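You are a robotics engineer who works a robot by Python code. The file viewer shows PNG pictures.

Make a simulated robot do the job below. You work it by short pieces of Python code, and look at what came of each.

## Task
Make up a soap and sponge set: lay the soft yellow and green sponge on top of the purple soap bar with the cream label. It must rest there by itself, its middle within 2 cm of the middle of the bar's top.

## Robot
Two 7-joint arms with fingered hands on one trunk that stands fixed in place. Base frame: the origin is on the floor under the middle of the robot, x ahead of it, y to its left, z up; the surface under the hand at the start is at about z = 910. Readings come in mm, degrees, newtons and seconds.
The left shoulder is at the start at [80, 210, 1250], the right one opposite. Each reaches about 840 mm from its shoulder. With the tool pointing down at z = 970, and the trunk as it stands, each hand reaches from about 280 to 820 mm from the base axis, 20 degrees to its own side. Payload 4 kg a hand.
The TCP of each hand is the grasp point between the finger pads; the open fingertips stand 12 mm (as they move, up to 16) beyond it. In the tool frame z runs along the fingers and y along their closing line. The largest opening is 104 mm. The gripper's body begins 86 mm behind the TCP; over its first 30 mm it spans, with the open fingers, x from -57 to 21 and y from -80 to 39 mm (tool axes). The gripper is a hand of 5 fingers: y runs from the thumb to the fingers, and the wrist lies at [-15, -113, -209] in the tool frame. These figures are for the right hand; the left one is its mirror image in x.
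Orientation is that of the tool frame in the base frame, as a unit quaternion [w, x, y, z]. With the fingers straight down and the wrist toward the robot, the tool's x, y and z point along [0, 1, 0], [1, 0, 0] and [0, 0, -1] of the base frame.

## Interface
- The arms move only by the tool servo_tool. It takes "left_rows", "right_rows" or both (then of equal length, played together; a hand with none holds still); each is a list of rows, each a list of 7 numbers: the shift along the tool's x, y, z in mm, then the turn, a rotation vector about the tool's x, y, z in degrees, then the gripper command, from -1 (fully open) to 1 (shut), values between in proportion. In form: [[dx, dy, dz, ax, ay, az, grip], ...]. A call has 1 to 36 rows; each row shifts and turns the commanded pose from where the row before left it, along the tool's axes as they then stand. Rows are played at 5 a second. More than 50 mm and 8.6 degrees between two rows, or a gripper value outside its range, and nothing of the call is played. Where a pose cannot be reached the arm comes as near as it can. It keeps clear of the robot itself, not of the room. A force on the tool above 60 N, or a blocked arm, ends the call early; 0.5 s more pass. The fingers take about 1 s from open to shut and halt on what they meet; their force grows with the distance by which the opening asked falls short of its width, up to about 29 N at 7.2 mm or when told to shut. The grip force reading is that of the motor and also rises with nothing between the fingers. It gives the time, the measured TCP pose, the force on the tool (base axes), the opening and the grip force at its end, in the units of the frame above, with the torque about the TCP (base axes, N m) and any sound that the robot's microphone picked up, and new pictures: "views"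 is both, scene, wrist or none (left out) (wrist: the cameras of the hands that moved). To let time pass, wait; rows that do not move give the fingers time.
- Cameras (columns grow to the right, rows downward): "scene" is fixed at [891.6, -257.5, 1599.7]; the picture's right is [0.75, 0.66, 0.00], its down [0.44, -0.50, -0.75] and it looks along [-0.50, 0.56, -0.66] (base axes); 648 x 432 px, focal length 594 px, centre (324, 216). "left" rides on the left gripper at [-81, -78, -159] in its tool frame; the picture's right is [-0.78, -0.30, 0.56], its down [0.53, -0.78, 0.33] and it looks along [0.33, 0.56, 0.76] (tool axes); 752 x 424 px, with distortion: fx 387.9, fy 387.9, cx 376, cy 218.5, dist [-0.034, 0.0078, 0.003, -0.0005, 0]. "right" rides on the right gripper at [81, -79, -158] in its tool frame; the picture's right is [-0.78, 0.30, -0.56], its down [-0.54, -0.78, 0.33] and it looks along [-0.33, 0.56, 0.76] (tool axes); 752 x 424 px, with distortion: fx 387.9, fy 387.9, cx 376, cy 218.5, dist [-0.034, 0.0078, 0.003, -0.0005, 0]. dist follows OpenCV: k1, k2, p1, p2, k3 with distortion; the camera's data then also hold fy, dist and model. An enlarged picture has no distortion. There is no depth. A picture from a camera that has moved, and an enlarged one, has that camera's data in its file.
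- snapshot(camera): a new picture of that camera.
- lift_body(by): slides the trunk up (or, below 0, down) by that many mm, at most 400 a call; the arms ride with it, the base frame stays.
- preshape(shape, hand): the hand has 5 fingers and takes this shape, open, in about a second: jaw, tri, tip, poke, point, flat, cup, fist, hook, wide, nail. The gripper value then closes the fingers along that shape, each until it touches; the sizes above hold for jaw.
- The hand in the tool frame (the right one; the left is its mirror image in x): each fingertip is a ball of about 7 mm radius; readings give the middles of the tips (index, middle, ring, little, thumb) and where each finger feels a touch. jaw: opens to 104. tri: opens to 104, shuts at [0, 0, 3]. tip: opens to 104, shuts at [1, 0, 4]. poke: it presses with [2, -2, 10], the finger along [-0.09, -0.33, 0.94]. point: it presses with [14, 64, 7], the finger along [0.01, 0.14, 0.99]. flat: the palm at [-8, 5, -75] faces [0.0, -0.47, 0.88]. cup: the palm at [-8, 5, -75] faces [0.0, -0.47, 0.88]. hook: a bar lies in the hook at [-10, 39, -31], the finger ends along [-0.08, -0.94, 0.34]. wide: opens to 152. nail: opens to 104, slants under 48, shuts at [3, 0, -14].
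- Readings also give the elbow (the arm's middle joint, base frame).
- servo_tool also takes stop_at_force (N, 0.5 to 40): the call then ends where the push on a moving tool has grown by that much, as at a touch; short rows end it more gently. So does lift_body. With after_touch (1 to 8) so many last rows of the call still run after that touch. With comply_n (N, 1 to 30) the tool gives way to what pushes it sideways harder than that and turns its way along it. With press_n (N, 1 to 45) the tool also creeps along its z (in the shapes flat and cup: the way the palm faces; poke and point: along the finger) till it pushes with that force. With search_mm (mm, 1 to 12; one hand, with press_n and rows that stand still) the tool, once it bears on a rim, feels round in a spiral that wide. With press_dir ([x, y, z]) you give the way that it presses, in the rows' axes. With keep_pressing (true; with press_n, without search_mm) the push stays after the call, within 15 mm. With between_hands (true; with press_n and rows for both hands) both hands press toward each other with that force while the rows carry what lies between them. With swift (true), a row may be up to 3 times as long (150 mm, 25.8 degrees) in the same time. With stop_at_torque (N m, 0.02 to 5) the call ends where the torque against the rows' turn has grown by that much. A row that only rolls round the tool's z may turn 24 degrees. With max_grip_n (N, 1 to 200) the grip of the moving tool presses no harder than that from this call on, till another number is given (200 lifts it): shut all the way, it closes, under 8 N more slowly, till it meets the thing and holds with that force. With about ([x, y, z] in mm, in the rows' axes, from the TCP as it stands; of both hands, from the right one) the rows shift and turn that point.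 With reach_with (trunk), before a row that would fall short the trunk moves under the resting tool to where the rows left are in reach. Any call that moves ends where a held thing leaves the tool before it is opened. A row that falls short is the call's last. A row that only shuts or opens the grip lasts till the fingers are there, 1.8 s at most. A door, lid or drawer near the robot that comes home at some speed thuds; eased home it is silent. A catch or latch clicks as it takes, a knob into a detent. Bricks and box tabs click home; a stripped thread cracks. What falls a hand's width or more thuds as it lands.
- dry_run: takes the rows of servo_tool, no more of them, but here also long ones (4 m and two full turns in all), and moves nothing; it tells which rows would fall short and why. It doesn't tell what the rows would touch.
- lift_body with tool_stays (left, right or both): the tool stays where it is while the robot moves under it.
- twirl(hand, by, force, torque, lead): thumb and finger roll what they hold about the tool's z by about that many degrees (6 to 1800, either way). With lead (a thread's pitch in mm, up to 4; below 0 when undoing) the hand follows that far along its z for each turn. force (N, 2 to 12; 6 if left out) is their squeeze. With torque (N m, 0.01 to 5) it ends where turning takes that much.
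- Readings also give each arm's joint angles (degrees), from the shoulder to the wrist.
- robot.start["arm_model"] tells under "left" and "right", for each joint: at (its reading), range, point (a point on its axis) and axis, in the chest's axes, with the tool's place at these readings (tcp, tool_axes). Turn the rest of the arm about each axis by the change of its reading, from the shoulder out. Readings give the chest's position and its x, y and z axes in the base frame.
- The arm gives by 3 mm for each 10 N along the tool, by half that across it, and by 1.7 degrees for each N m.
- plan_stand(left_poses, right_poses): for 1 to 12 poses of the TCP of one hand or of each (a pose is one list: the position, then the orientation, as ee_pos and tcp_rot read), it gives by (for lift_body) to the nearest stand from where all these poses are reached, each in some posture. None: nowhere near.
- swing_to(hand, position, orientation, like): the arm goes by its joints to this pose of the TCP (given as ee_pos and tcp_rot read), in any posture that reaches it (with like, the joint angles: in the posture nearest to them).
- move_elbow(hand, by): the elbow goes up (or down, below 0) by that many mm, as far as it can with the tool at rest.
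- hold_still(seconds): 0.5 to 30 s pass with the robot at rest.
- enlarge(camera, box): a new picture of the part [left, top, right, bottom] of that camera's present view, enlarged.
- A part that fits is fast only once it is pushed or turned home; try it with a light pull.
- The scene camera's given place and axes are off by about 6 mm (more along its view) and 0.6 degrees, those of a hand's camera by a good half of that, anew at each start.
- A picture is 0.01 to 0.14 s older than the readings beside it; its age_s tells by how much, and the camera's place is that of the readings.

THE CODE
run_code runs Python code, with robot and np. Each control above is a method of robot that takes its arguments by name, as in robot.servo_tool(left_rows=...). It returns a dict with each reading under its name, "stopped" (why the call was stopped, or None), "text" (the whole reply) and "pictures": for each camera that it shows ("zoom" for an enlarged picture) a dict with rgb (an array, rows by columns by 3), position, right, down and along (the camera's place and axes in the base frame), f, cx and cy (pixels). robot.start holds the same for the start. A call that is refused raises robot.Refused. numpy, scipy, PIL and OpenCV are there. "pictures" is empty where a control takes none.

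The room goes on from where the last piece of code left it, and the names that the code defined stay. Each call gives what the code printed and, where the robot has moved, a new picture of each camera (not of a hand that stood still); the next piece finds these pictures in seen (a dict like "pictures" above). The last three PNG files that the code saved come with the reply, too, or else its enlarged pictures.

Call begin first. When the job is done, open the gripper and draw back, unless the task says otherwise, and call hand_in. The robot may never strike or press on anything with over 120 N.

Request:
begin()

```text
The code runs in /workdir/runs/start0.
t: 0.0
left_ee_pos: [331.9, 271.4, 1207.8]
left_tcp_rot: [0.0, 0.708, 0.707, -0.001]
left_force: [0.0, 0.0, 0.1]
left_moment: [0.01, 0.01, -0.01]
left_finger_gap: 103.6
left_gripper_force: 0.1
left_shape: jaw
left_fingertips: [[-6.9, 58.1, 2.2], [11.0, 58.6, 4.3], [28.0, 60.5, 0.2], [42.8, 57.3, -19.5], [-0.5, -58.5, 2.1]]
left_joint angles: [79.3, 90.5, -35.4, 127.7, 96.4, -108.0, 46.7]
left_elbow: [126.3, 507.7, 1234.4]
right_ee_pos: [538.6, -37.1, 1115.6]
right_tcp_rot: [0.0, 0.707, 0.707, -0.001]
right_force: [-0.4, -0.1, 0.0]
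right_moment: [0.01, 0.02, 0.02]
right_finger_gap: 103.7
right_gripper_force: 0.0
right_shape: jaw
right_fingertips: [[5.7, 58.1, 2.7], [-10.9, 59.5, 3.8], [-27.4, 59.4, 0.0], [-43.6, 57.4, -18.2], [0.6, -59.2, 1.9]]
right_joint angles: [6.2, 66.0, -43.7, 92.9, 24.1, -110.5, 44.8]
right_elbow: [345.9, -254.6, 1114.7]
trunk travel left (down, up): [-625.0, 215.0]
chest position: [2.1, 1.0, 1250.5]
chest axes: [[1.0, 0.0, -0.0023], [0.0, 1.0, -0.001], [0.0023, 0.001, 1.0]]
at 0 s; pictures: scene, right, left
```

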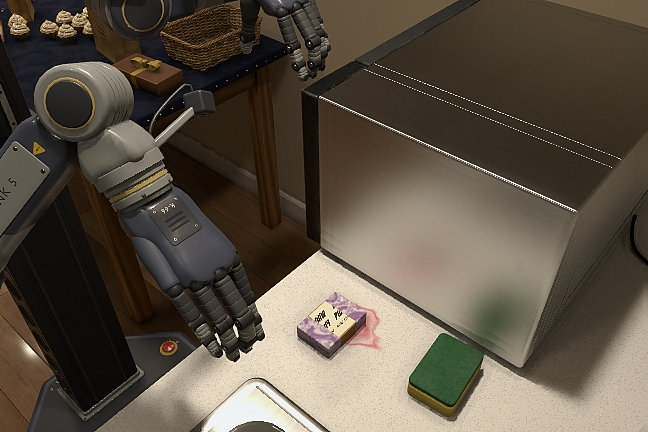

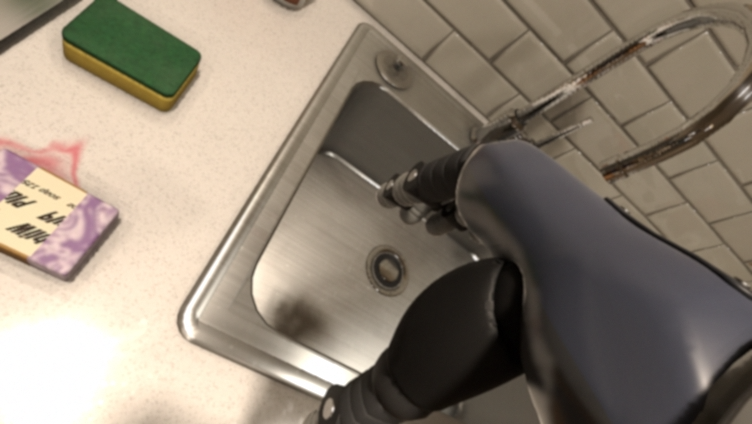

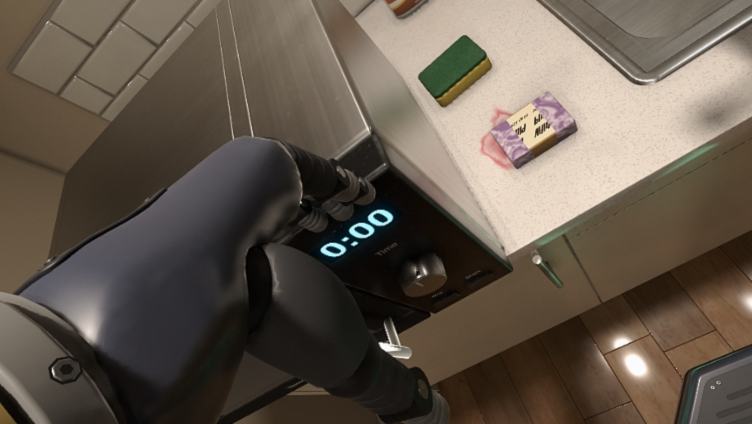

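```python
import json
print(robot.start.keys())
for k,v in robot.start['pictures'].items():
    print(k,{a:(b if a!='rgb' else b.shape) for a,b in v.items()})
z1=robot.enlarge(camera='scene',box=[280,270,500,430])
z2=robot.enlarge(camera='left',box=[400,20,610,180])
z3=robot.enlarge(camera='right',box=[0,0,300,300])
for z in (z1,z2,z3):
    print(z['text'])
    print({a:(b if a!='rgb' else b.shape) for a,b in z['pictures']['zoom'].items()})
print(robot.start['arm_model'])
```

```text
dict_keys(['stopped', 'text', 't', 'left_ee_pos', 'left_tcp_rot', 'left_force', 'left_moment', 'left_finger_gap', 'left_gripper_force', 'left_shape', 'left_fingertips', 'left_joint angles', 'left_elbow', 'right_ee_pos', 'right_tcp_rot', 'right_force', 'right_moment', 'right_finger_gap', 'right_gripper_force', 'right_shape', 'right_fingertips', 'right_joint angles', 'right_elbow', 'trunk travel left (down, up)', 'chest position', 'chest axes', 'pictures', 'arm_model'])
scene {'position': array([ 891.6, -257.5, 1599.7]), 'right': array([0.7489, 0.6627, 0.    ]), 'down': array([ 0.439 , -0.4961, -0.7491]), 'along': array([-0.4964,  0.561 , -0.6624]), 'f': 593.5, 'cx': 324.0, 'cy': 216.0, 'age_s': 0.035, 'rgb': (432, 648, 3)}
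right {'position': array([ 461.2,   44.4, 1276.7]), 'right': array([ 0.297 , -0.7759,  0.5566]), 'down': array([-0.7769, -0.5352, -0.3316]), 'along': array([ 0.5551, -0.3339, -0.7618]), 'f': 387.9, 'cx': 376.0, 'cy': 218.5, 'fy': 387.9, 'dist': array([-0.034 ,  0.0078,  0.003 , -0.0005,  0.    ]), 'model': 'radial', 'age_s': 0.038, 'rgb': (424, 752, 3)}
left {'position': array([ 254.4,  190.2, 1367.6]), 'right': array([-0.2959, -0.7774, -0.5551]), 'down': array([-0.7776,  0.5335, -0.3328]), 'along': array([ 0.5549,  0.3331, -0.7623]), 'f': 387.9, 'cx': 376.0, 'cy': 218.5, 'fy': 387.9, 'dist': array([-0.034 ,  0.0078,  0.003 , -0.0005,  0.    ]), 'model': 'radial', 'age_s': 0.019, 'rgb': (424, 752, 3)}
2.70 times; it has an f, cx and cy of its own
{'position': array([ 891.6, -257.5, 1599.7]), 'right': array([0.7489, 0.6627, 0.    ]), 'down': array([ 0.439 , -0.4961, -0.7491]), 'along': array([-0.4964,  0.561 , -0.6624]), 'f': 1602.3, 'cx': 145.8, 'cy': -145.8, 'age_s': 0.035, 'rgb': (432, 648, 3)}
2.54 times; it has an f, cx and cy of its own
{'position': array([ 254.4,  190.2, 1367.6]), 'right': array([-0.2959, -0.7774, -0.5551]), 'down': array([-0.7776,  0.5335, -0.3328]), 'along': array([ 0.5549,  0.3331, -0.7623]), 'f': 986.6, 'cx': 40.8, 'cy': 518.7, 'age_s': 0.019, 'rgb': (421, 752, 3)}
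1.36 times; it has an f, cx and cy of its own
{'position': array([ 461.2,   44.4, 1276.7]), 'right': array([ 0.297 , -0.7759,  0.5566]), 'down': array([-0.7769, -0.5352, -0.3316]), 'along': array([ 0.5551, -0.3339, -0.7618]), 'f': 526.1, 'cx': 558.5, 'cy': 308.9, 'age_s': 0.038, 'rgb': (421, 752, 3)}
{'left': {'at': [79.26, 90.51, -35.36, 127.66, 96.41, -108.01, 46.68], 'range': [[-107.0, 107.0], [-66.0, 124.0], [-147.0, 147.0], [2.0, 147.0], [-164.0, 164.0], [-115.0, 115.0], [-172.0, 172.0]], 'point': [[76.9, 208.7, 70.5], [77.1, 208.8, 0.5], [93.8, 297.2, 1.4], [121.7, 505.8, -12.7], [143.8, 425.2, 38.6], [211.9, 284.1, 169.2], [254.2, 284.2, 113.4]], 'axis': [[-0.0023, -0.001, 1.0], [0.9825, -0.1863, 0.0021], [-0.1862, -0.9825, -0.0103], [0.8036, -0.1463, -0.577], [-0.3338, 0.6919, -0.6402], [-0.5794, -0.6863, -0.4396], [-0.6039, -0.0007, 0.7971]], 'slides': [False, False, False, False, False, False, False], 'tcp': [325.9, 269.3, -39.8], 'tool_axes': [[-0.0007, 1.0, 0.0004], [1.0, 0.0007, 0.0026], [0.0026, 0.0004, -1.0]]}, 'right': {'at': [6.19, 66.05, -43.73, 92.9, 24.14, -110.47, 44.76], 'range': [[-107.0, 107.0], [-66.0, 124.0], [-147.0, 147.0], [2.0, 147.0], [-164.0, 164.0], [-115.0, 115.0], [-172.0, 172.0]], 'point': [[76.9, -211.3, 70.1], [77.1, -211.2, 0.1], [158.9, -220.1, -36.3], [342.6, -253.8, -134.3], [354.7, -189.2, -61.5], [419.6, -54.8, 77.5], [461.9, -54.7, 21.7]], 'axis': [[0.0023, 0.001, -1.0], [-0.1079, -0.9942, -0.0012], [0.9095, -0.0982, -0.4039], [0.1995, -0.7493, 0.6315], [0.3182, 0.659, 0.6815], [0.5611, -0.7103, 0.4249], [0.6046, 0.0011, -0.7965]], 'slides': [False, False, False, False, False, False, False], 'tcp': [533.8, -39.5, -131.3], 'tool_axes': [[-0.0004, 1.0, 0.0011], [1.0, 0.0004, 0.0035], [0.0035, 0.0011, -1.0]]}}
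at 0 s; pictures: 002_zoom.png, 003_zoom.png, 004_zoom.png
```

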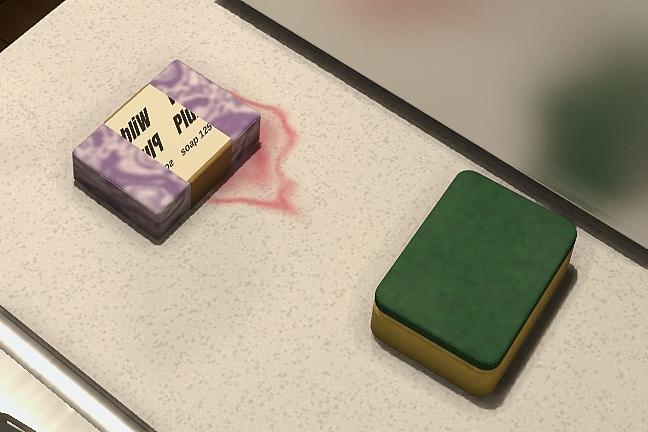

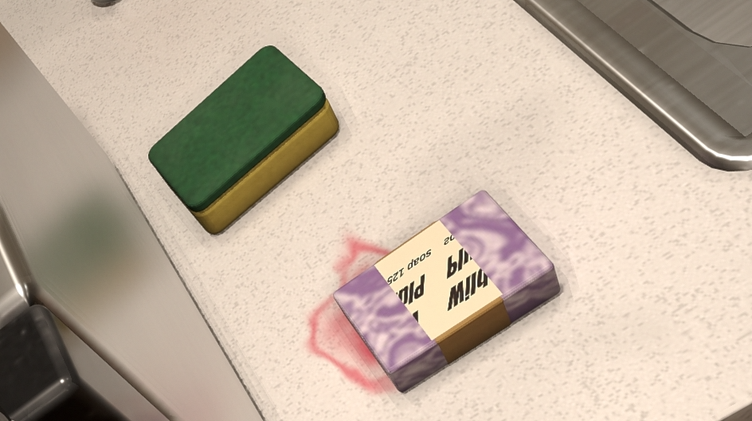

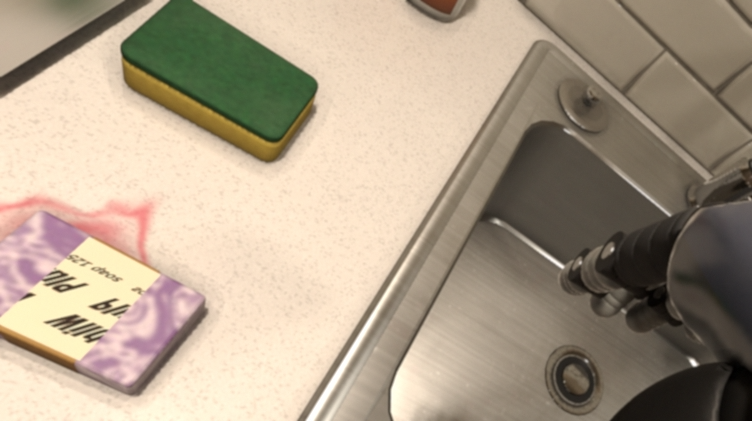

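```python
Z1,Z2,Z3=[z['pictures']['zoom'] for z in (z1,z2,z3)]
import cv2
def ray(c,u,v):
    if 'dist' in c and c['dist'] is not None:
        K=np.array([[c['f'],0,c['cx']],[0,c.get('fy',c['f']),c['cy']],[0,0,1.]])
        x,y=cv2.undistortPoints(np.array([[[u,v]]],float),K,np.array(c['dist'],float))[0,0]
    else:
        x,y=(u-c['cx'])/c['f'],(v-c['cy'])/c['f']
    d=c['along']+x*c['right']+y*c['down']
    return np.array(c['position'],float),d/np.linalg.norm(d)
def tri(obs):
    A=np.zeros((3,3));b=np.zeros(3);R=[ray(*o) for o in obs]
    for p,d in R:
        M=np.eye(3)-np.outer(d,d);A+=M;b+=M@p
    X=np.linalg.solve(A,b)
    return X.round(1),[round(float(np.linalg.norm(np.cross(X-p,d))),1) for p,d in R]
def onz(c,u,v,z):
    p,d=ray(c,u,v);return (p+d*(z-p[2])/d[2]).round(1)
print('soap')
print(tri([(Z1,177,59),(Z2,394,373)]))
print(tri([(Z1,261,113),(Z2,334,294),(Z3,42,210)]),tri([(Z2,334,294),(Z3,42,210)]))
print(tri([(Z1,158,217),(Z2,483,189),(Z3,205,297)]),tri([(Z2,483,189),(Z3,205,297)]))
print(tri([(Z1,72,153),(Z2,554,264),(Z3,131,388)]),tri([(Z2,554,264),(Z3,131,388)]))
print('sponge')
print(tri([(Z1,464,171),(Z2,196,208),(Z3,122,48)]))
print(tri([(Z1,576,226),(Z2,149,155)]))
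print(tri([(Z1,494,365),(Z2,271,45),(Z3,317,84)]))
print(tri([(Z1,376,298),(Z2,325,98),(Z3,276,138)]))
print('stain')
print(tri([(Z1,297,212),(Z2,348,238),(Z3,151,203)]),tri([(Z2,348,238),(Z3,151,203)]))
for z in (910,):
    print([onz(Z1,*p,z) for p in [(220,0),(648,262),(158,241),(74,184),(259,143)]])
    print([onz(Z2,*p,z) for p in [(120,172),(265,420),(402,392),(560,290),(216,235),(339,130)]])
S=robot.start['pictures']['scene']
print([onz(S,*p,910) for p in [(322,250),(522,368),(255,378)]])
```

```text
soap
(array([520.6, 182.1, 941.2]), [3.8, 3.8])
(array([575.7, 184.7, 941.2]), [4.0, 4.4, 4.6]) (array([566.9, 180.9, 954.6]), [0.2, 0.2])
(array([577.4, 102. , 938.6]), [3.4, 4.2, 4.8]) (array([567.7, 101.3, 954.4]), [0.1, 0.1])
(array([518.5, 101. , 940.4]), [4.1, 3.6, 5.0]) (array([511.9, 100.1, 953.7]), [0.6, 0.6])
sponge
(array([679.1, 219.2, 947.9]), [3.0, 4.9, 4.5])
(array([740.3, 223.5, 949.7]), [3.4, 3.4])
(array([748.4, 136. , 946.4]), [3.9, 5.9, 4.6])
(array([688.4, 130.8, 945.5]), [2.9, 4.6, 3.4])
stain
(array([619. , 162. , 917.6]), [3.8, 4.4, 4.6]) (array([608.1, 158.8, 933. ]), [0.0, 0.0])
[array([493.4, 258.5, 910. ]), array([770.4, 261.9, 910. ]), array([576.9, 107.5, 910. ]), array([520.3, 105. , 910. ]), array([576.5, 190.9, 910. ])]
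[array([787.9, 245.4, 910. ]), array([557. , 245.4, 910. ]), array([525.4, 180.3, 910. ]), array([525.7,  96.7, 910. ]), array([688.5, 215.1, 910. ]), array([696.5, 126. , 910. ])]
[array([428.3, 261.1, 910. ]), array([783.3, 271.4, 910. ]), array([522.7,  19.8, 910. ])]
at 0 s; pictures: none, as the robot has not moved
```

```python
from scipy.spatial.transform import Rotation as Rot
R0=np.array([[0,1,0],[1,0,0],[0,0,-1.]]).T
def Rm(yaw,lean,pitch):
    return (Rot.from_euler('z',yaw,degrees=True)*Rot.from_euler('x',lean,degrees=True)*Rot.from_euler('y',-pitch,degrees=True)).as_matrix()@R0
def q_of(R):
    x,y,z,w=Rot.from_matrix(R).as_quat();return [float(w),float(x),float(y),float(z)]
def R_of(q):
    return Rot.from_quat([q[1],q[2],q[3],q[0]]).as_matrix()
L0=robot.start['pictures']['left'];Rr0=robot.start['pictures']['right']
print('mw top front corner',tri([(S,320,97),(L0,372,131)]))
print('mw front', tri([(S,303,92),(L0,388,166)]))
print('bottle',onz(L0,403,17,910),onz(Rr0,290,10,910))
st=robot.start
def rows_to(p0,Ra,p1,Rb,grip,step=25,astep=5,n=None):
    p0=np.array(p0,float);p1=np.array(p1,float)
    rv=Rot.from_matrix(Ra.T@Rb).as_rotvec()
    if n is None:n=int(max(1,np.ceil(np.linalg.norm(p1-p0)/step),np.ceil(np.degrees(np.linalg.norm(rv))/astep)))
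    rows=[];R=Ra.copy()
    for i in range(n):
        d=R.T@((p1-p0)/n)
        rows.append([*map(float,d),*map(float,np.degrees(rv/n)),float(grip)])
        R=R@Rot.from_rotvec(rv/n).as_matrix()
    return rows
for lean,pitch in [(15,0),(20,5),(25,5),(25,8),(20,10),(30,5),(25,12)]:
    R=Rm(6,lean,pitch)
    P=np.array([718,172,930.])
    w=P+R@np.array([-15,-113,-209]);cam=P+R@np.array([81,-79,-158])
    r=robot.plan_stand(right_poses=[[718,172,930]+q_of(R),[718,172,1000]+q_of(R),[550,140,960]+q_of(R)])
    print(lean,pitch,'wrist',w.round(),np.linalg.norm(w-[79,-210,1250]).round(),np.linalg.norm((w-[79,-210,1250])[:2]).round(),'cam',cam.round(),r['text'])
    print(robot.dry_run(right_rows=rows_to(st['right_ee_pos'],R_of(st['right_tcp_rot']),P,R,-1))['text'])
```

```text
mw top front corner (array([ 435.5,  246.6, 1202.4]), [3.2, 3.2])
mw front (array([ 405.7,  246.7, 1199.2]), [2.4, 2.4])
bottle [943.9 188.1 910. ] [935.4 113.4 910. ]
15 0 wrist [ 613.   92. 1128.] 625.0 613.0 cam [ 636.  201. 1104.] by: None
right hand would fall short: row 14 (row 14: joint 4 at its end (1 is at the shoulder); short by 26.0 mm and 1.0 degrees; no clear posture reaches the last pose from here; with reach_with the robot looks for a place from which the rows are in reach)
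right fingertips at the last pose, as now bent (base frame): [[774.0, 184.0, 930.0], [777.0, 168.0, 925.0], [779.0, 150.0, 924.0], [779.0, 131.0, 939.0], [658.0, 165.0, 930.0]]
20 5 wrist [ 596.   77. 1111.] 608.0 592.0 cam [ 623.  187. 1099.] by: None
right hand would fall short: row 14 (row 14: joint 4 at its end (1 is at the shoulder); short by 6.0 mm and 0.0 degrees; the last pose is in reach with the trunk moved by -50.0 mm; with reach_with the robot looks for a place from which the rows are in reach)
right fingertips at the last pose, as now bent (base frame): [[774.0, 182.0, 936.0], [777.0, 167.0, 929.0], [779.0, 149.0, 927.0], [777.0, 129.0, 939.0], [659.0, 167.0, 925.0]]
25 5 wrist [ 598.   61. 1103.] 604.0 586.0 cam [ 625.  172. 1101.] by: None
every row is in reach
right fingertips at the last pose, as now bent (base frame): [[775.0, 182.0, 936.0], [777.0, 167.0, 928.0], [779.0, 150.0, 925.0], [777.0, 128.0, 935.0], [659.0, 168.0, 925.0]]
25 8 wrist [ 588.   63. 1097.] 597.0 577.0 cam [ 617.  173. 1096.] by: None
every row is in reach
right fingertips at the last pose, as now bent (base frame): [[774.0, 180.0, 939.0], [777.0, 166.0, 931.0], [778.0, 149.0, 927.0], [776.0, 127.0, 938.0], [659.0, 169.0, 922.0]]
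20 10 wrist [ 579.   79. 1100.] 597.0 578.0 cam [ 610.  188. 1091.] by: None
every row is in reach
right fingertips at the last pose, as now bent (base frame): [[774.0, 180.0, 941.0], [777.0, 165.0, 934.0], [778.0, 148.0, 932.0], [775.0, 127.0, 944.0], [660.0, 169.0, 920.0]]
30 5 wrist [ 600.   47. 1094.] 601.0 581.0 cam [ 627.  157. 1101.] by: None
every row is in reach
right fingertips at the last pose, as now bent (base frame): [[775.0, 181.0, 936.0], [777.0, 167.0, 927.0], [779.0, 151.0, 922.0], [777.0, 128.0, 931.0], [659.0, 168.0, 925.0]]
25 12 wrist [ 574.   66. 1088.] 590.0 567.0 cam [ 607.  175. 1089.] by: None
every row is in reach
right fingertips at the last pose, as now bent (base frame): [[774.0, 179.0, 943.0], [777.0, 164.0, 935.0], [778.0, 147.0, 931.0], [774.0, 125.0, 941.0], [660.0, 171.0, 919.0]]
at 0 s; pictures: scene
```

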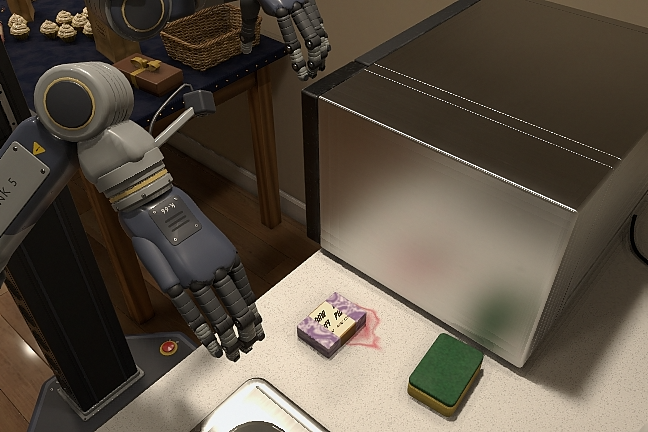

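```python
R=Rm(6,25,8)
for P in ([718,172,930],[718,172,1000],[550,140,960],[550,140,1020]):
    r=robot.plan_stand(right_poses=[P+q_of(R)])
    print(P,r['text'],r.get('by'))
    print(robot.dry_run(right_rows=rows_to(st['right_ee_pos'],R_of(st['right_tcp_rot']),P,R,-1))['text'])
RL=R_of(st['left_tcp_rot'])
for d in ([-40,0,60],[-30,0,100],[0,0,100],[-50,40,80]):
    print(d,robot.dry_run(left_rows=rows_to(st['left_ee_pos'],RL,np.array(st['left_ee_pos'])+d,RL,-1))['text'])
```

```text
[718, 172, 930] by: None None
every row is in reach
right fingertips at the last pose, as now bent (base frame): [[774.0, 180.0, 939.0], [777.0, 166.0, 931.0], [778.0, 149.0, 927.0], [776.0, 127.0, 938.0], [659.0, 169.0, 922.0]]
[718, 172, 1000] by: None None
every row is in reach
right fingertips at the last pose, as now bent (base frame): [[774.0, 180.0, 1009.0], [777.0, 166.0, 1001.0], [778.0, 148.0, 997.0], [776.0, 127.0, 1008.0], [659.0, 169.0, 992.0]]
[550, 140, 960] by: 0.0 0.0
every row is in reach
right fingertips at the last pose, as now bent (base frame): [[606.0, 148.0, 968.0], [609.0, 133.0, 961.0], [610.0, 116.0, 957.0], [608.0, 95.0, 967.0], [491.0, 137.0, 952.0]]
[550, 140, 1020] by: 0.0 0.0
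every row is in reach
right fingertips at the last pose, as now bent (base frame): [[606.0, 148.0, 1029.0], [609.0, 133.0, 1021.0], [610.0, 116.0, 1017.0], [608.0, 94.0, 1027.0], [491.0, 137.0, 1012.0]]
[-40, 0, 60] every row is in reach
left fingertips at the last pose, as now bent (base frame): [[348.0, 264.0, 1266.0], [349.0, 281.0, 1265.0], [350.0, 299.0, 1269.0], [347.0, 314.0, 1288.0], [231.0, 270.0, 1267.0]]
[-30, 0, 100] left hand would fall short: row 5 (row 5: the arm would meet the robot's body; short by 18.0 mm and 0.0 degrees; the last pose is in reach with the trunk moved by 50.0 mm; with reach_with the robot looks for a place from which the rows are in reach)
left fingertips at the last pose, as now bent (base frame): [[358.0, 265.0, 1306.0], [359.0, 282.0, 1305.0], [360.0, 299.0, 1309.0], [357.0, 314.0, 1328.0], [241.0, 270.0, 1307.0]]
[0, 0, 100] left hand would fall short: row 4 (row 4: the arm would meet the robot's body; short by 24.0 mm and 0.0 degrees; the last pose is in reach with the trunk moved by 50.0 mm; with reach_with the robot looks for a place from which the rows are in reach)
left fingertips at the last pose, as now bent (base frame): [[388.0, 265.0, 1306.0], [389.0, 282.0, 1305.0], [390.0, 299.0, 1309.0], [387.0, 314.0, 1328.0], [271.0, 270.0, 1307.0]]
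[-50, 40, 80] every row is in reach
left fingertips at the last pose, as now bent (base frame): [[338.0, 305.0, 1286.0], [339.0, 322.0, 1285.0], [340.0, 339.0, 1289.0], [337.0, 354.0, 1308.0], [221.0, 310.0, 1287.0]]
at 0 s; pictures: scene
```

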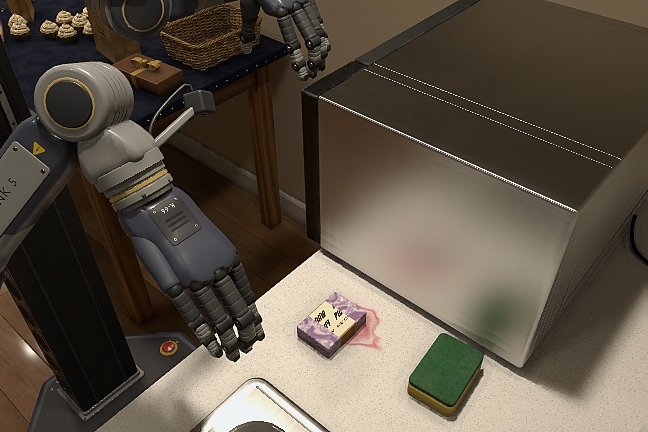

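```python
def show(r,h='right'):
    print('stopped',r['stopped'],'t',r['t'])
    for k in ('ee_pos','tcp_rot','force','moment','finger_gap','gripper_force','fingertips','joint angles','elbow'):
        print(' ',k,r.get(h+'_'+k))
    print('  chest',r.get('chest position'))
    ex=[k for k in r if not k.startswith(('left_','right_')) and k not in ('stopped','t','text','pictures','chest position','chest axes','trunk travel left (down, up)')]
    for k in ex: print('  ',k,r[k])
r=robot.servo_tool(left_rows=rows_to(st['left_ee_pos'],RL,np.array(st['left_ee_pos'])+[-40,0,55],RL,-1,step=15),views='none')
show(r,'left')
r=robot.lift_body(by=-50)
show(r,'left');show(r)
cur=r
Rg=Rm(6,23,7)
rows=rows_to(cur['right_ee_pos'],R_of(cur['right_tcp_rot']),[640,110,1050],Rg,-1,step=18,astep=3)
print(robot.dry_run(right_rows=rows)['text'])
```

```text
stopped None t 1.5
  ee_pos [290.2, 269.9, 1262.5]
  tcp_rot [0.0, 0.707, 0.707, -0.001]
  force [0.5, -0.4, 0.0]
  moment [0.0, -0.03, -0.02]
  finger_gap 103.6
  gripper_force 0.1
  fingertips [[-6.9, 58.1, 2.2], [11.0, 58.6, 4.3], [28.0, 60.5, 0.2], [42.8, 57.3, -19.5], [-0.5, -58.5, 2.1]]
  joint angles [91.8, 104.0, -25.7, 122.0, 115.0, -104.8, 45.4]
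  elbow [61.7, 506.6, 1304.3]
  chest [2.5, 1.8, 1245.9]
   left joints allow a turn about the tool's z of [110.0, 0.0]
stopped None t 2.7
  ee_pos [290.2, 271.3, 1213.6]
  tcp_rot [0.0, 0.708, 0.707, -0.001]
  force [0.1, -0.5, 0.2]
  moment [0.0, -0.01, 0.01]
  finger_gap 103.6
  gripper_force 0.1
  fingertips [[-6.9, 58.1, 2.2], [11.0, 58.6, 4.3], [28.0, 60.5, 0.2], [42.8, 57.3, -19.5], [-0.5, -58.5, 2.1]]
  joint angles [91.9, 103.6, -26.0, 122.5, 114.9, -104.6, 45.4]
  elbow [62.3, 505.2, 1253.1]
  chest [2.3, 1.5, 1200.5]
stopped None t 2.7
  ee_pos [538.6, -38.1, 1067.1]
  tcp_rot [0.0, 0.707, 0.707, -0.002]
  force [1.2, 0.6, -0.1]
  moment [0.01, -0.02, 0.02]
  finger_gap 103.7
  gripper_force 0.0
  fingertips [[5.7, 58.1, 2.7], [-10.9, 59.5, 3.8], [-27.4, 59.4, 0.0], [-43.6, 57.4, -18.2], [0.6, -59.2, 1.9]]
  joint angles [6.2, 66.1, -43.9, 92.9, 24.3, -110.5, 44.9]
  elbow [346.5, -252.6, 1064.9]
  chest [2.3, 1.5, 1200.5]
every row is in reach
right fingertips at the last pose, as now bent (base frame): [[696.0, 120.0, 1056.0], [699.0, 105.0, 1049.0], [700.0, 88.0, 1046.0], [698.0, 66.0, 1057.0], [581.0, 107.0, 1042.0]]
at 3 s; pictures: scene, right, left
```

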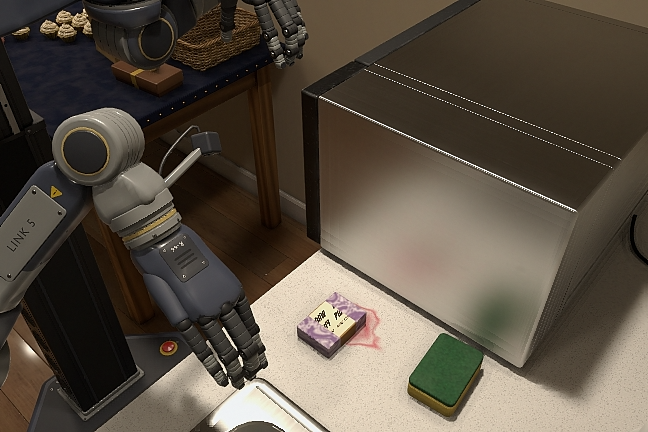

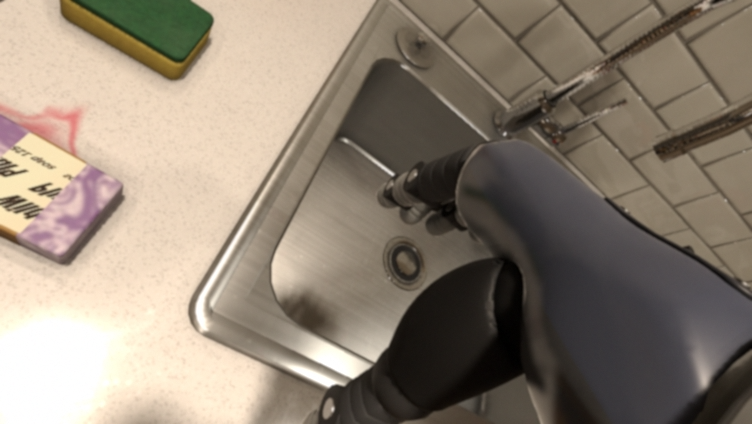

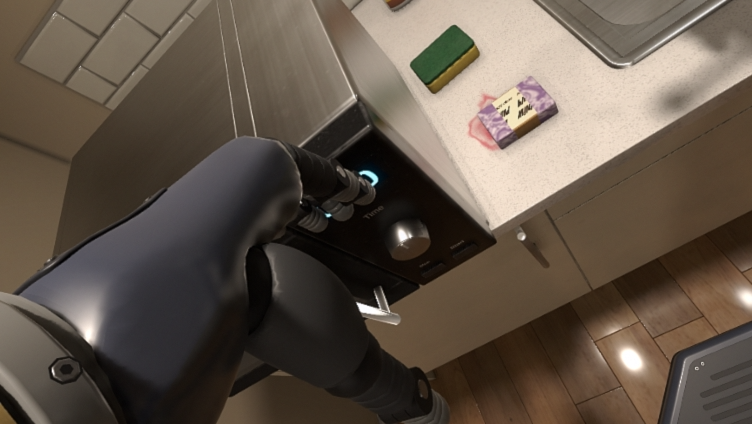

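```python
def go(P,R,grip=-1,step=18,astep=3,hold=2,views='both',**kw):
    global cur
    rows=rows_to(cur['right_ee_pos'],R_of(cur['right_tcp_rot']),P,R,grip,step=step,astep=astep)
    rows+=[[0,0,0,0,0,0,float(grip)]]*hold
    d=robot.dry_run(right_rows=rows)['text']
    if 'every row is in reach' not in d:
        print('NOT MOVED',d);return None
    cur=robot.servo_tool(right_rows=rows,views=views,**kw);show(cur);return cur
V1=seen['right']
r=go([550,90,1040],Rg)
V2=r['pictures']['right']
print({a:b for a,b in V2.items() if a!='rgb'})
```

```text
stopped None t 5.6
  ee_pos [549.4, 89.6, 1038.9]
  tcp_rot [-0.109, 0.662, 0.719, 0.179]
  force [0.8, -0.2, 0.6]
  moment [-0.01, 0.05, -0.03]
  finger_gap 103.7
  gripper_force 0.1
  fingertips [[5.7, 58.1, 2.7], [-10.9, 59.5, 3.8], [-27.4, 59.4, 0.0], [-43.6, 57.4, -18.2], [0.6, -59.2, 1.9]]
  joint angles [-1.3, 54.4, -41.6, 91.3, 20.8, -84.5, 55.5]
  elbow [315.1, -219.1, 1013.0]
  chest [2.8, 0.7, 1200.7]
   right joints allow a turn about the tool's z of [130.0, -160.0]
{'position': array([ 450.8,   95. , 1207.3]), 'right': array([ 0.3272, -0.915 ,  0.2358]), 'down': array([-0.6911, -0.4019, -0.6006]), 'along': array([ 0.6443,  0.0336, -0.7639]), 'f': 387.9, 'cx': 376.0, 'cy': 218.5, 'fy': 387.9, 'dist': array([-0.034 ,  0.0078,  0.003 , -0.0005,  0.    ]), 'model': 'radial', 'age_s': 0.039}
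at 6 s; pictures: scene, right
```

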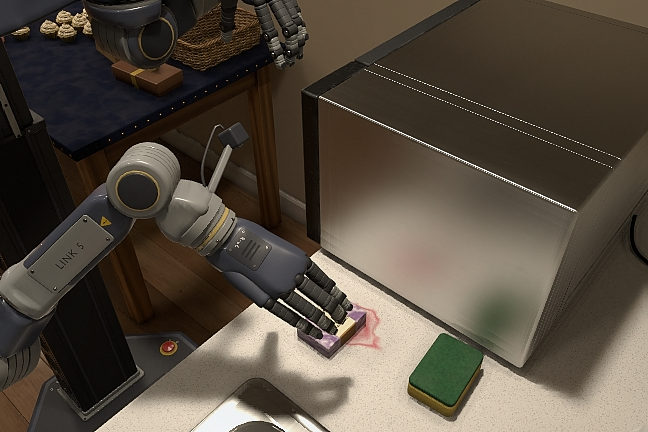

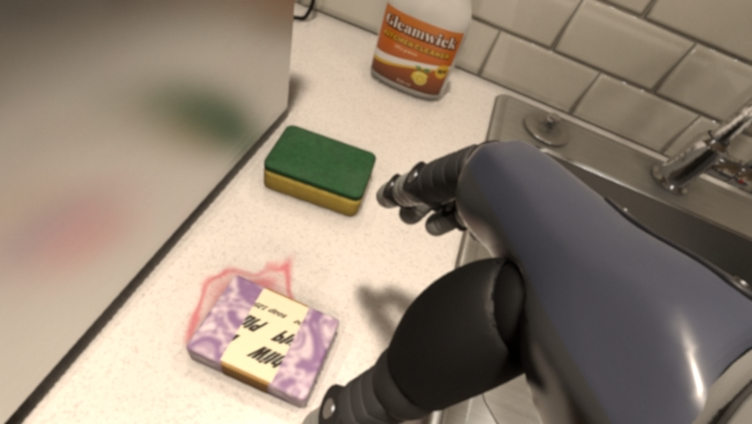

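```python
A1=robot.enlarge(camera='right',box=[170,250,370,420])['pictures']['zoom']
A2=robot.enlarge(camera='right',box=[240,110,400,230])['pictures']['zoom']
```

```text
at 6 s; pictures: 040_zoom.png, 041_zoom.png
```

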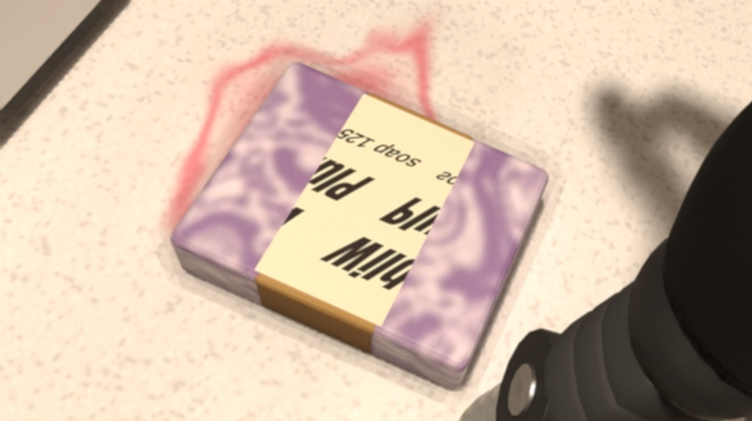

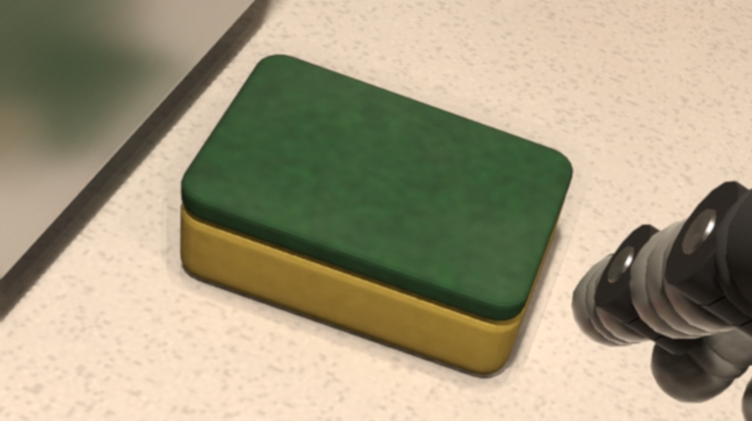

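```python
r=go([680,140,1020],Rg)
V3=r['pictures']['right']
B2=robot.enlarge(camera='right',box=[200,170,440,370])['pictures']['zoom']
print({a:b for a,b in V3.items() if a!='rgb'})
```

```text
stopped None t 7.9
  ee_pos [679.9, 139.9, 1021.8]
  tcp_rot [-0.107, 0.663, 0.719, 0.178]
  force [0.3, -0.5, -0.2]
  moment [0.01, 0.0, 0.0]
  finger_gap 103.8
  gripper_force 0.1
  fingertips [[5.7, 58.1, 2.7], [-10.9, 59.5, 3.8], [-27.4, 59.4, 0.0], [-43.6, 57.4, -18.2], [0.6, -59.2, 1.9]]
  joint angles [-13.2, 69.3, -36.8, 49.1, 24.6, -62.2, 46.2]
  elbow [350.8, -158.5, 1079.2]
  chest [3.0, 0.8, 1200.7]
   right joints allow a turn about the tool's z of [50.0, -70.0]
{'position': array([ 582.5,  146.4, 1188.4]), 'right': array([ 0.3226, -0.9153,  0.2413]), 'down': array([-0.6924, -0.402 , -0.5992]), 'along': array([ 0.6453,  0.0263, -0.7634]), 'f': 387.9, 'cx': 376.0, 'cy': 218.5, 'fy': 387.9, 'dist': array([-0.034 ,  0.0078,  0.003 , -0.0005,  0.    ]), 'model': 'radial', 'age_s': 0.019}
at 8 s; pictures: scene, right, 044_zoom.png
```

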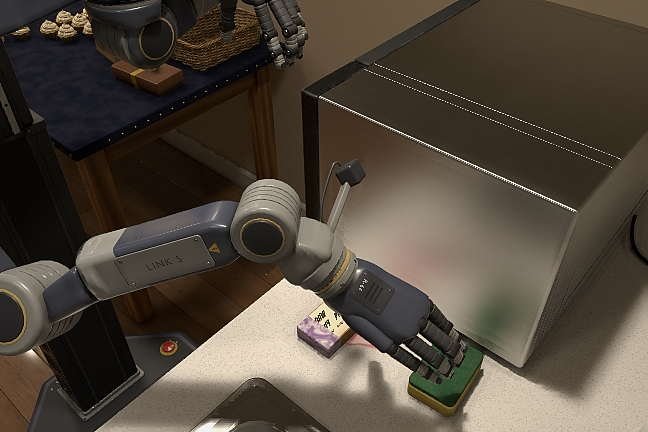

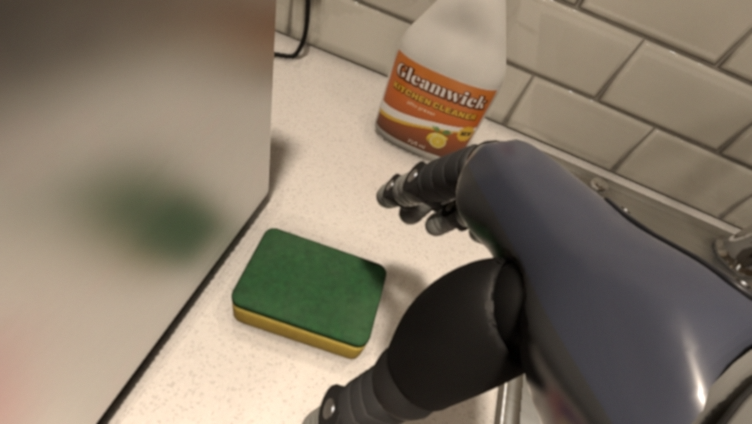

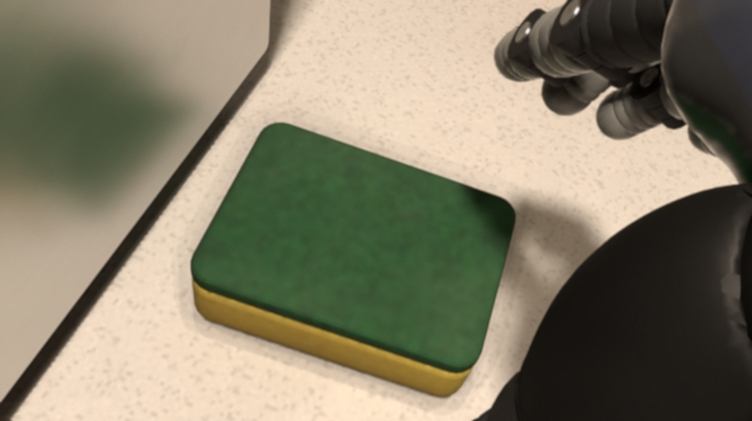

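```python
from scipy.optimize import least_squares
obs={
 'soA':[('s',Z1,177,59),('l',Z2,394,373),('r',A1,171,238)],
 'soB':[('s',Z1,261,113),('l',Z2,334,294),('r',Z3,42,210),('r',A1,296,61)],
 'soC':[('s',Z1,158,217),('l',Z2,483,189),('r',Z3,205,297),('r',A1,549,173)],
 'soD':[('s',Z1,72,153),('l',Z2,554,264),('r',Z3,131,388),('r',A1,464,370)],
 'lb1':[('s',Z1,229,141),('l',Z2,375,266),('r',Z3,89,237),('r',A1,364,95)],
 'lb2':[('s',Z1,189,181),('l',Z2,441,221),('r',Z3,160,275),('r',A1,474,142)],
 'lb3':[('s',Z1,105,122),('l',Z2,503,296),('r',Z3,79,361),('r',A1,381,318)],
 'lb4':[('s',Z1,152,85),('l',Z2,432,341),('r',A1,255,272)],
 'spA':[('s',Z1,464,171),('l',Z2,196,206),('r',Z3,123,45),('r',A2,185,189),('r',B2,194,268)],
 'spB':[('s',Z1,575,226),('l',Z2,149,155),('r',A2,272,56),('r',B2,272,124)],
 'spC':[('s',Z1,494,363),('l',Z2,271,45),('r',Z3,317,84),('r',A2,569,159),('r',B2,513,204)],
 'spD':[('s',Z1,376,297),('l',Z2,324,96),('r',Z3,276,135),('r',A2,513,305),('r',B2,468,364)],
 'stain':[('s',Z1,295,211),('l',Z2,350,240),('r',Z3,149,206),('r',A1,424,30)],
}
def proj(c,X,e=np.zeros(6)):
    M=np.array([c['right'],c['down'],c['along']])
    x=Rot.from_rotvec(np.radians(e[3:])).apply(M@(np.array(X)-c['position'])-e[:3])
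    return np.array([c['cx']+c['f']*x[0]/x[2],c['cy']+c['f']*x[1]/x[2]]),x[2]
names=list(obs)
X0=np.array([tri([o[1:] for o in obs[n]])[0] for n in names])
sig={'s':np.array([4,4,8,.4,.4,.4]),'l':np.array([2.5,2.5,3,.3,.3,.3]),'r':np.array([2.5,2.5,3,.3,.3,.3])}
def res(p,usez):
    E={'s':p[:6],'l':p[6:12],'r':p[12:18]};X=p[18:].reshape(-1,3);out=[]
    for i,n in enumerate(names):
        for k,c,u,v in obs[n]:
            uv,d=proj(c,X[i],E[k]);out+=list((uv-[u,v])*d/c['f']/1.0)
    for k in E:out+=list(E[k]/sig[k])
    if usez:out.append((X[-1,2]-910)/3)
    return np.array(out)
for usez in (0,1):
    s=least_squares(res,np.r_[np.zeros(18),X0.ravel()],args=(usez,))
    X=s.x[18:].reshape(-1,3);print(s.cost,s.x[:18].round(2))
    for n,x in zip(names,X):print(n,x.round(1))
    print('soap',X[:4].mean(0),'sponge',X[8:12].mean(0))
E={'s':s.x[:6],'l':s.x[6:12],'r':s.x[12:18]}
for n in names:
    oo=[o[1:] for o in obs[n] if o[0]=='r']
    if len(oo)>1:print(n,tri(oo))
```

```text
26.3029169559583 [-0.88  1.17 -1.28  0.19  0.14 -0.29 -0.16  2.18 -0.49  0.18  0.12 -0.05
 -2.9  -1.1   9.03  0.13 -0.48 -0.18]
soA [519.4 182.5 935.2]
soB [577.8 183.  935.7]
soC [578.9 100.2 933.8]
soD [520.1  99.5 935. ]
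lb1 [576.7 159.6 935.7]
lb2 [577.1 124.2 935.9]
lb3 [521.1 124.1 937.1]
lb4 [521.2 159.8 935.5]
spA [681.7 217.2 943.7]
spB [740.3 223.4 943.3]
spC [749.8 134.2 942.7]
spD [690.2 129.1 942.4]
stain [619.1 160.1 911.4]
soap [549.0336061  141.30242276 934.90434551] sponge [715.52546274 175.97930513 943.02880415]
26.36061969916991 [-0.93  1.28 -1.53  0.21  0.13 -0.29 -0.12  2.3  -0.52  0.19  0.11 -0.07
 -2.85 -0.99  9.19  0.15 -0.47 -0.18]
soA [519.4 182.5 934.6]
soB [577.8 183.  935.1]
soC [578.9 100.2 933.2]
soD [520.1  99.4 934.5]
lb1 [576.8 159.6 935.1]
lb2 [577.1 124.1 935.4]
lb3 [521.2 124.1 936.5]
lb4 [521.2 159.8 934.9]
spA [681.9 217.2 943.2]
spB [740.5 223.4 942.8]
spC [750.  134.1 942.2]
spD [690.4 129.  941.9]
stain [619.2 160.  910.7]
soap [549.07687344 141.26337459 934.36461006] sponge [715.68326657 175.94078738 942.50715616]
soB (array([563.4, 176.3, 962.4]), [1.6, 1.6])
soC (array([564.3,  99.3, 961.3]), [1.3, 1.3])
soD (array([509.8,  98. , 961.1]), [0.7, 0.7])
lb1 (array([562.6, 154.9, 962.4]), [1.7, 1.7])
lb2 (array([563.1, 121.6, 962.1]), [1.2, 1.2])
lb3 (array([510.5, 120.5, 967.2]), [0.1, 0.1])
spA (array([673.6, 216.7, 954. ]), [3.5, 2.2, 2.5])
spB (array([734.5, 222.6, 949.3]), [0.8, 0.8])
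spC (array([737.9, 134.6, 956. ]), [2.3, 1.3, 2.3])
spD (array([680.6, 129.4, 955.6]), [2.6, 2.4, 1.4])
stain (array([604. , 156.4, 934.6]), [1.7, 1.7])
at 8 s; pictures: none, as the robot has not moved
```

```python
from PIL import Image, ImageDraw
def tips(r,h='right'):
    return np.array(r[h+'_ee_pos'])+np.array(r[h+'_fingertips'])@R_of(r[h+'_tcp_rot']).T
def overlay(c,pts,e,name,rad=7):
    im=Image.fromarray(c['rgb']).convert('RGB');d=ImageDraw.Draw(im)
    for X in pts:
        for ee,col in ((np.zeros(6),'red'),(e,'cyan')):
            uv,z=proj(c,X,ee);rr=rad*c['f']/z
            d.ellipse([uv[0]-rr,uv[1]-rr,uv[0]+rr,uv[1]+rr],outline=col)
    im.save(name)
c1=robot.enlarge(camera='right',box=[350,150,490,250])['pictures']['zoom']
c2=robot.enlarge(camera='scene',box=[380,310,500,420])['pictures']['zoom']
c3=robot.enlarge(camera='left',box=[330,0,630,200])['pictures']['zoom']
T=tips(cur);print(T.round(1))
overlay(c1,T,E['r'],'o1.png');overlay(c2,T,E['s'],'o2.png');overlay(c3,T,E['l'],'o3.png')
```

```text
[[ 737.2  149.5 1028.2]
 [ 740.3  134.8 1020.9]
 [ 741.5  118.2 1017.9]
 [ 739.6   96.  1028. ]
 [ 621.3  137.8 1013.5]]
at 8 s; pictures: o1.png, o2.png, o3.png
```

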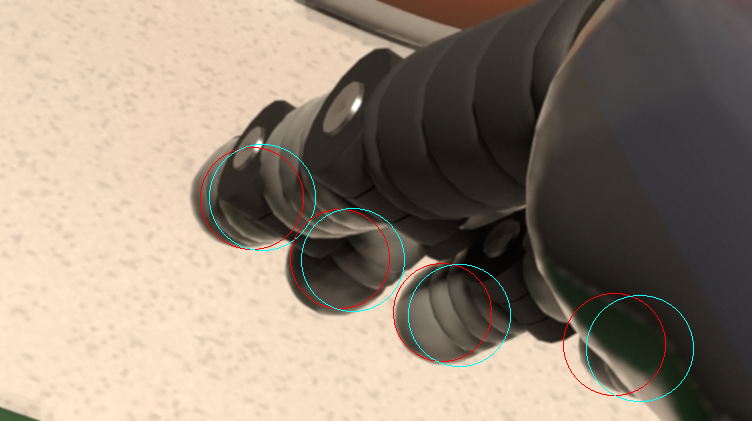

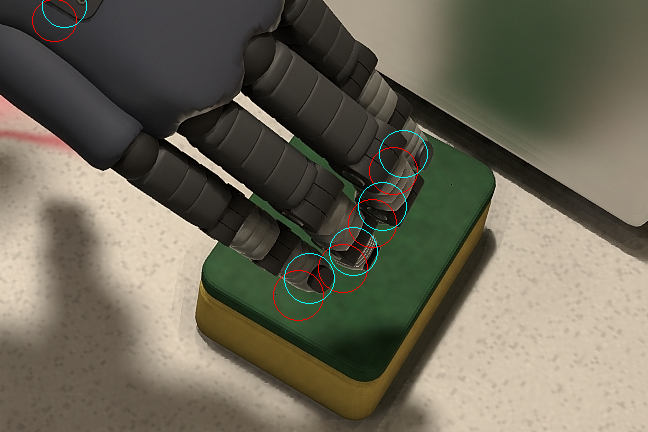

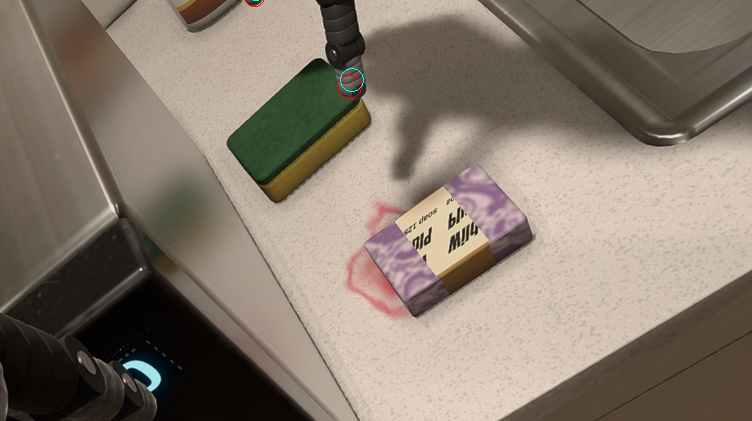

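```python
r=go([715,175,985],Rg,step=10)
T=tips(cur);print(T.round(1))
C2=robot.enlarge(camera='right',box=[220,170,480,424])['pictures']['zoom']
C3=robot.enlarge(camera='left',box=[380,0,560,120])['pictures']['zoom']
C4=robot.enlarge(camera='scene',box=[380,310,530,430])['pictures']['zoom']
overlay(C2,list(T)+list(X[8:12]),E['r'],'o1.png',rad=2);overlay(C3,list(T)+list(X[8:12]),E['l'],'o2.png',rad=2);overlay(C4,list(T)+list(X[8:12]),E['s'],'o3.png',rad=2)
```

```text
stopped None t 9.8
  ee_pos [715.7, 174.8, 986.3]
  tcp_rot [-0.107, 0.663, 0.719, 0.178]
  force [-0.6, 0.4, -0.9]
  moment [0.06, -0.02, 0.0]
  finger_gap 103.8
  gripper_force 0.1
  fingertips [[5.7, 58.1, 2.7], [-10.9, 59.5, 3.8], [-27.4, 59.4, 0.0], [-43.6, 57.4, -18.2], [0.6, -59.2, 1.9]]
  joint angles [-22.2, 76.1, -35.3, 23.8, 26.4, -47.5, 41.9]
  elbow [349.3, -113.1, 1112.2]
  chest [3.3, 1.0, 1200.7]
   right joints allow a turn about the tool's z of [20.0, -40.0]
[[773.  184.4 992.7]
 [776.1 169.7 985.4]
 [777.3 153.1 982.4]
 [775.4 130.9 992.5]
 [657.1 172.7 978. ]]
at 10 s; pictures: scene, right, o1.png, o2.png, o3.png
```

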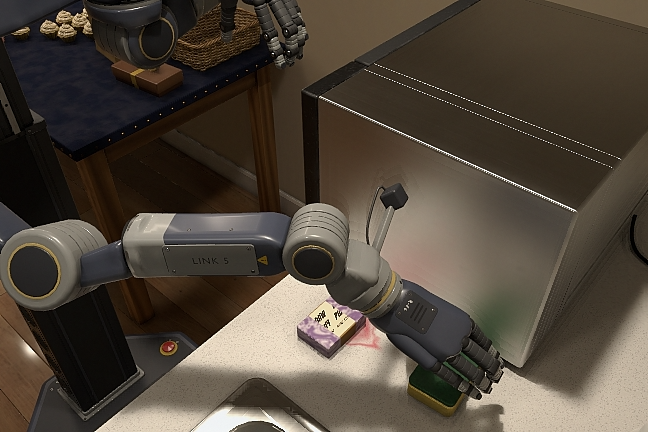

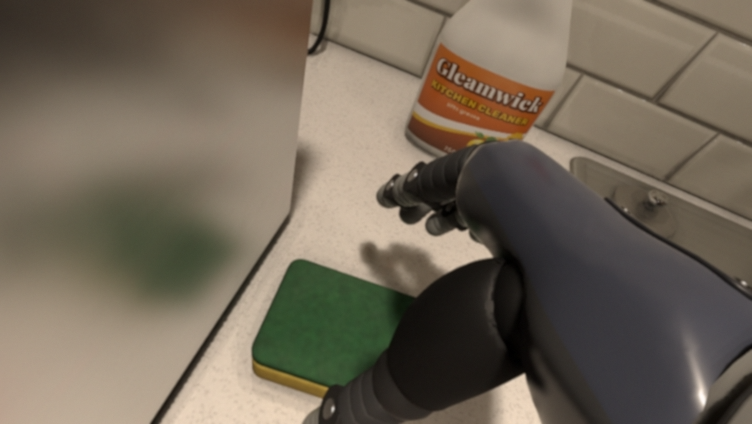

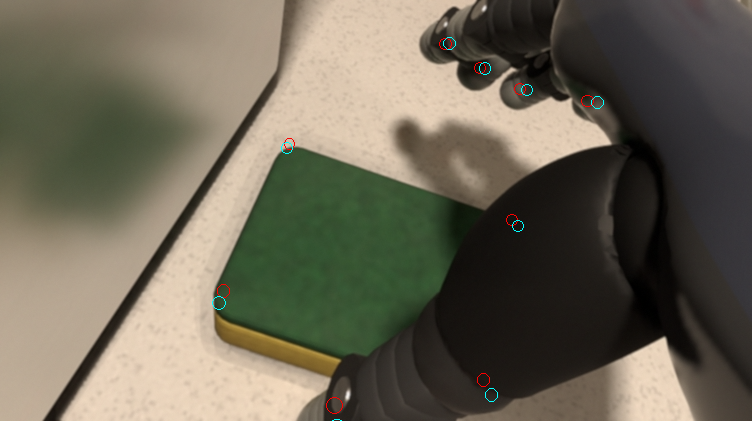

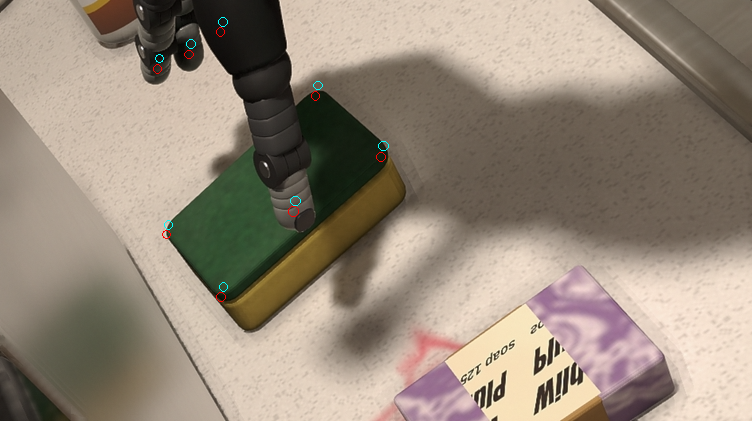

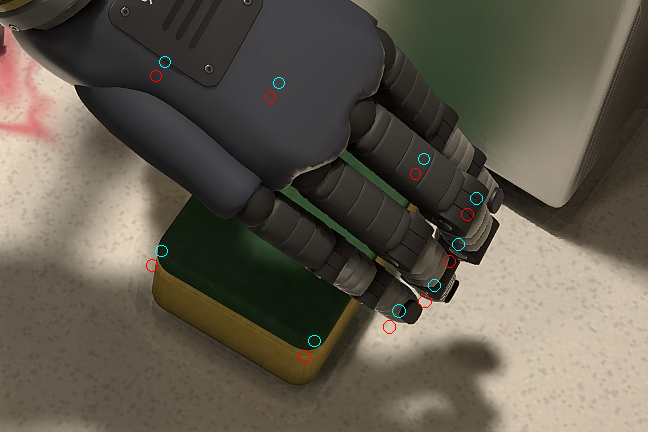

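```python
r=go([715,175,935],Rg,step=6,stop_at_force=4)
T=tips(cur);print(T.round(1))
D2=robot.enlarge(camera='right',box=[220,150,500,424])['pictures']['zoom']
D3=robot.enlarge(camera='left',box=[380,0,560,120])['pictures']['zoom']
D4=robot.enlarge(camera='scene',box=[380,310,530,430])['pictures']['zoom']
```

```text
stopped None t 12.4
  ee_pos [716.5, 175.8, 932.7]
  tcp_rot [-0.107, 0.663, 0.719, 0.178]
  force [0.6, -0.2, -0.5]
  moment [0.01, -0.01, 0.02]
  finger_gap 103.8
  gripper_force 0.2
  fingertips [[5.7, 58.1, 2.7], [-10.9, 59.5, 3.8], [-27.4, 59.4, 0.0], [-43.6, 57.4, -18.2], [0.6, -59.2, 1.9]]
  joint angles [-23.6, 73.0, -34.9, 18.9, 25.7, -40.4, 41.2]
  elbow [341.8, -106.5, 1097.3]
  chest [3.3, 1.2, 1200.7]
   right joints allow a turn about the tool's z of [10.0, -20.0]
[[773.8 185.4 939.1]
 [776.9 170.7 931.8]
 [778.1 154.1 928.8]
 [776.2 131.9 938.9]
 [657.9 173.7 924.4]]
at 12 s; pictures: scene, right, 057_zoom.png, 058_zoom.png, 059_zoom.png
```

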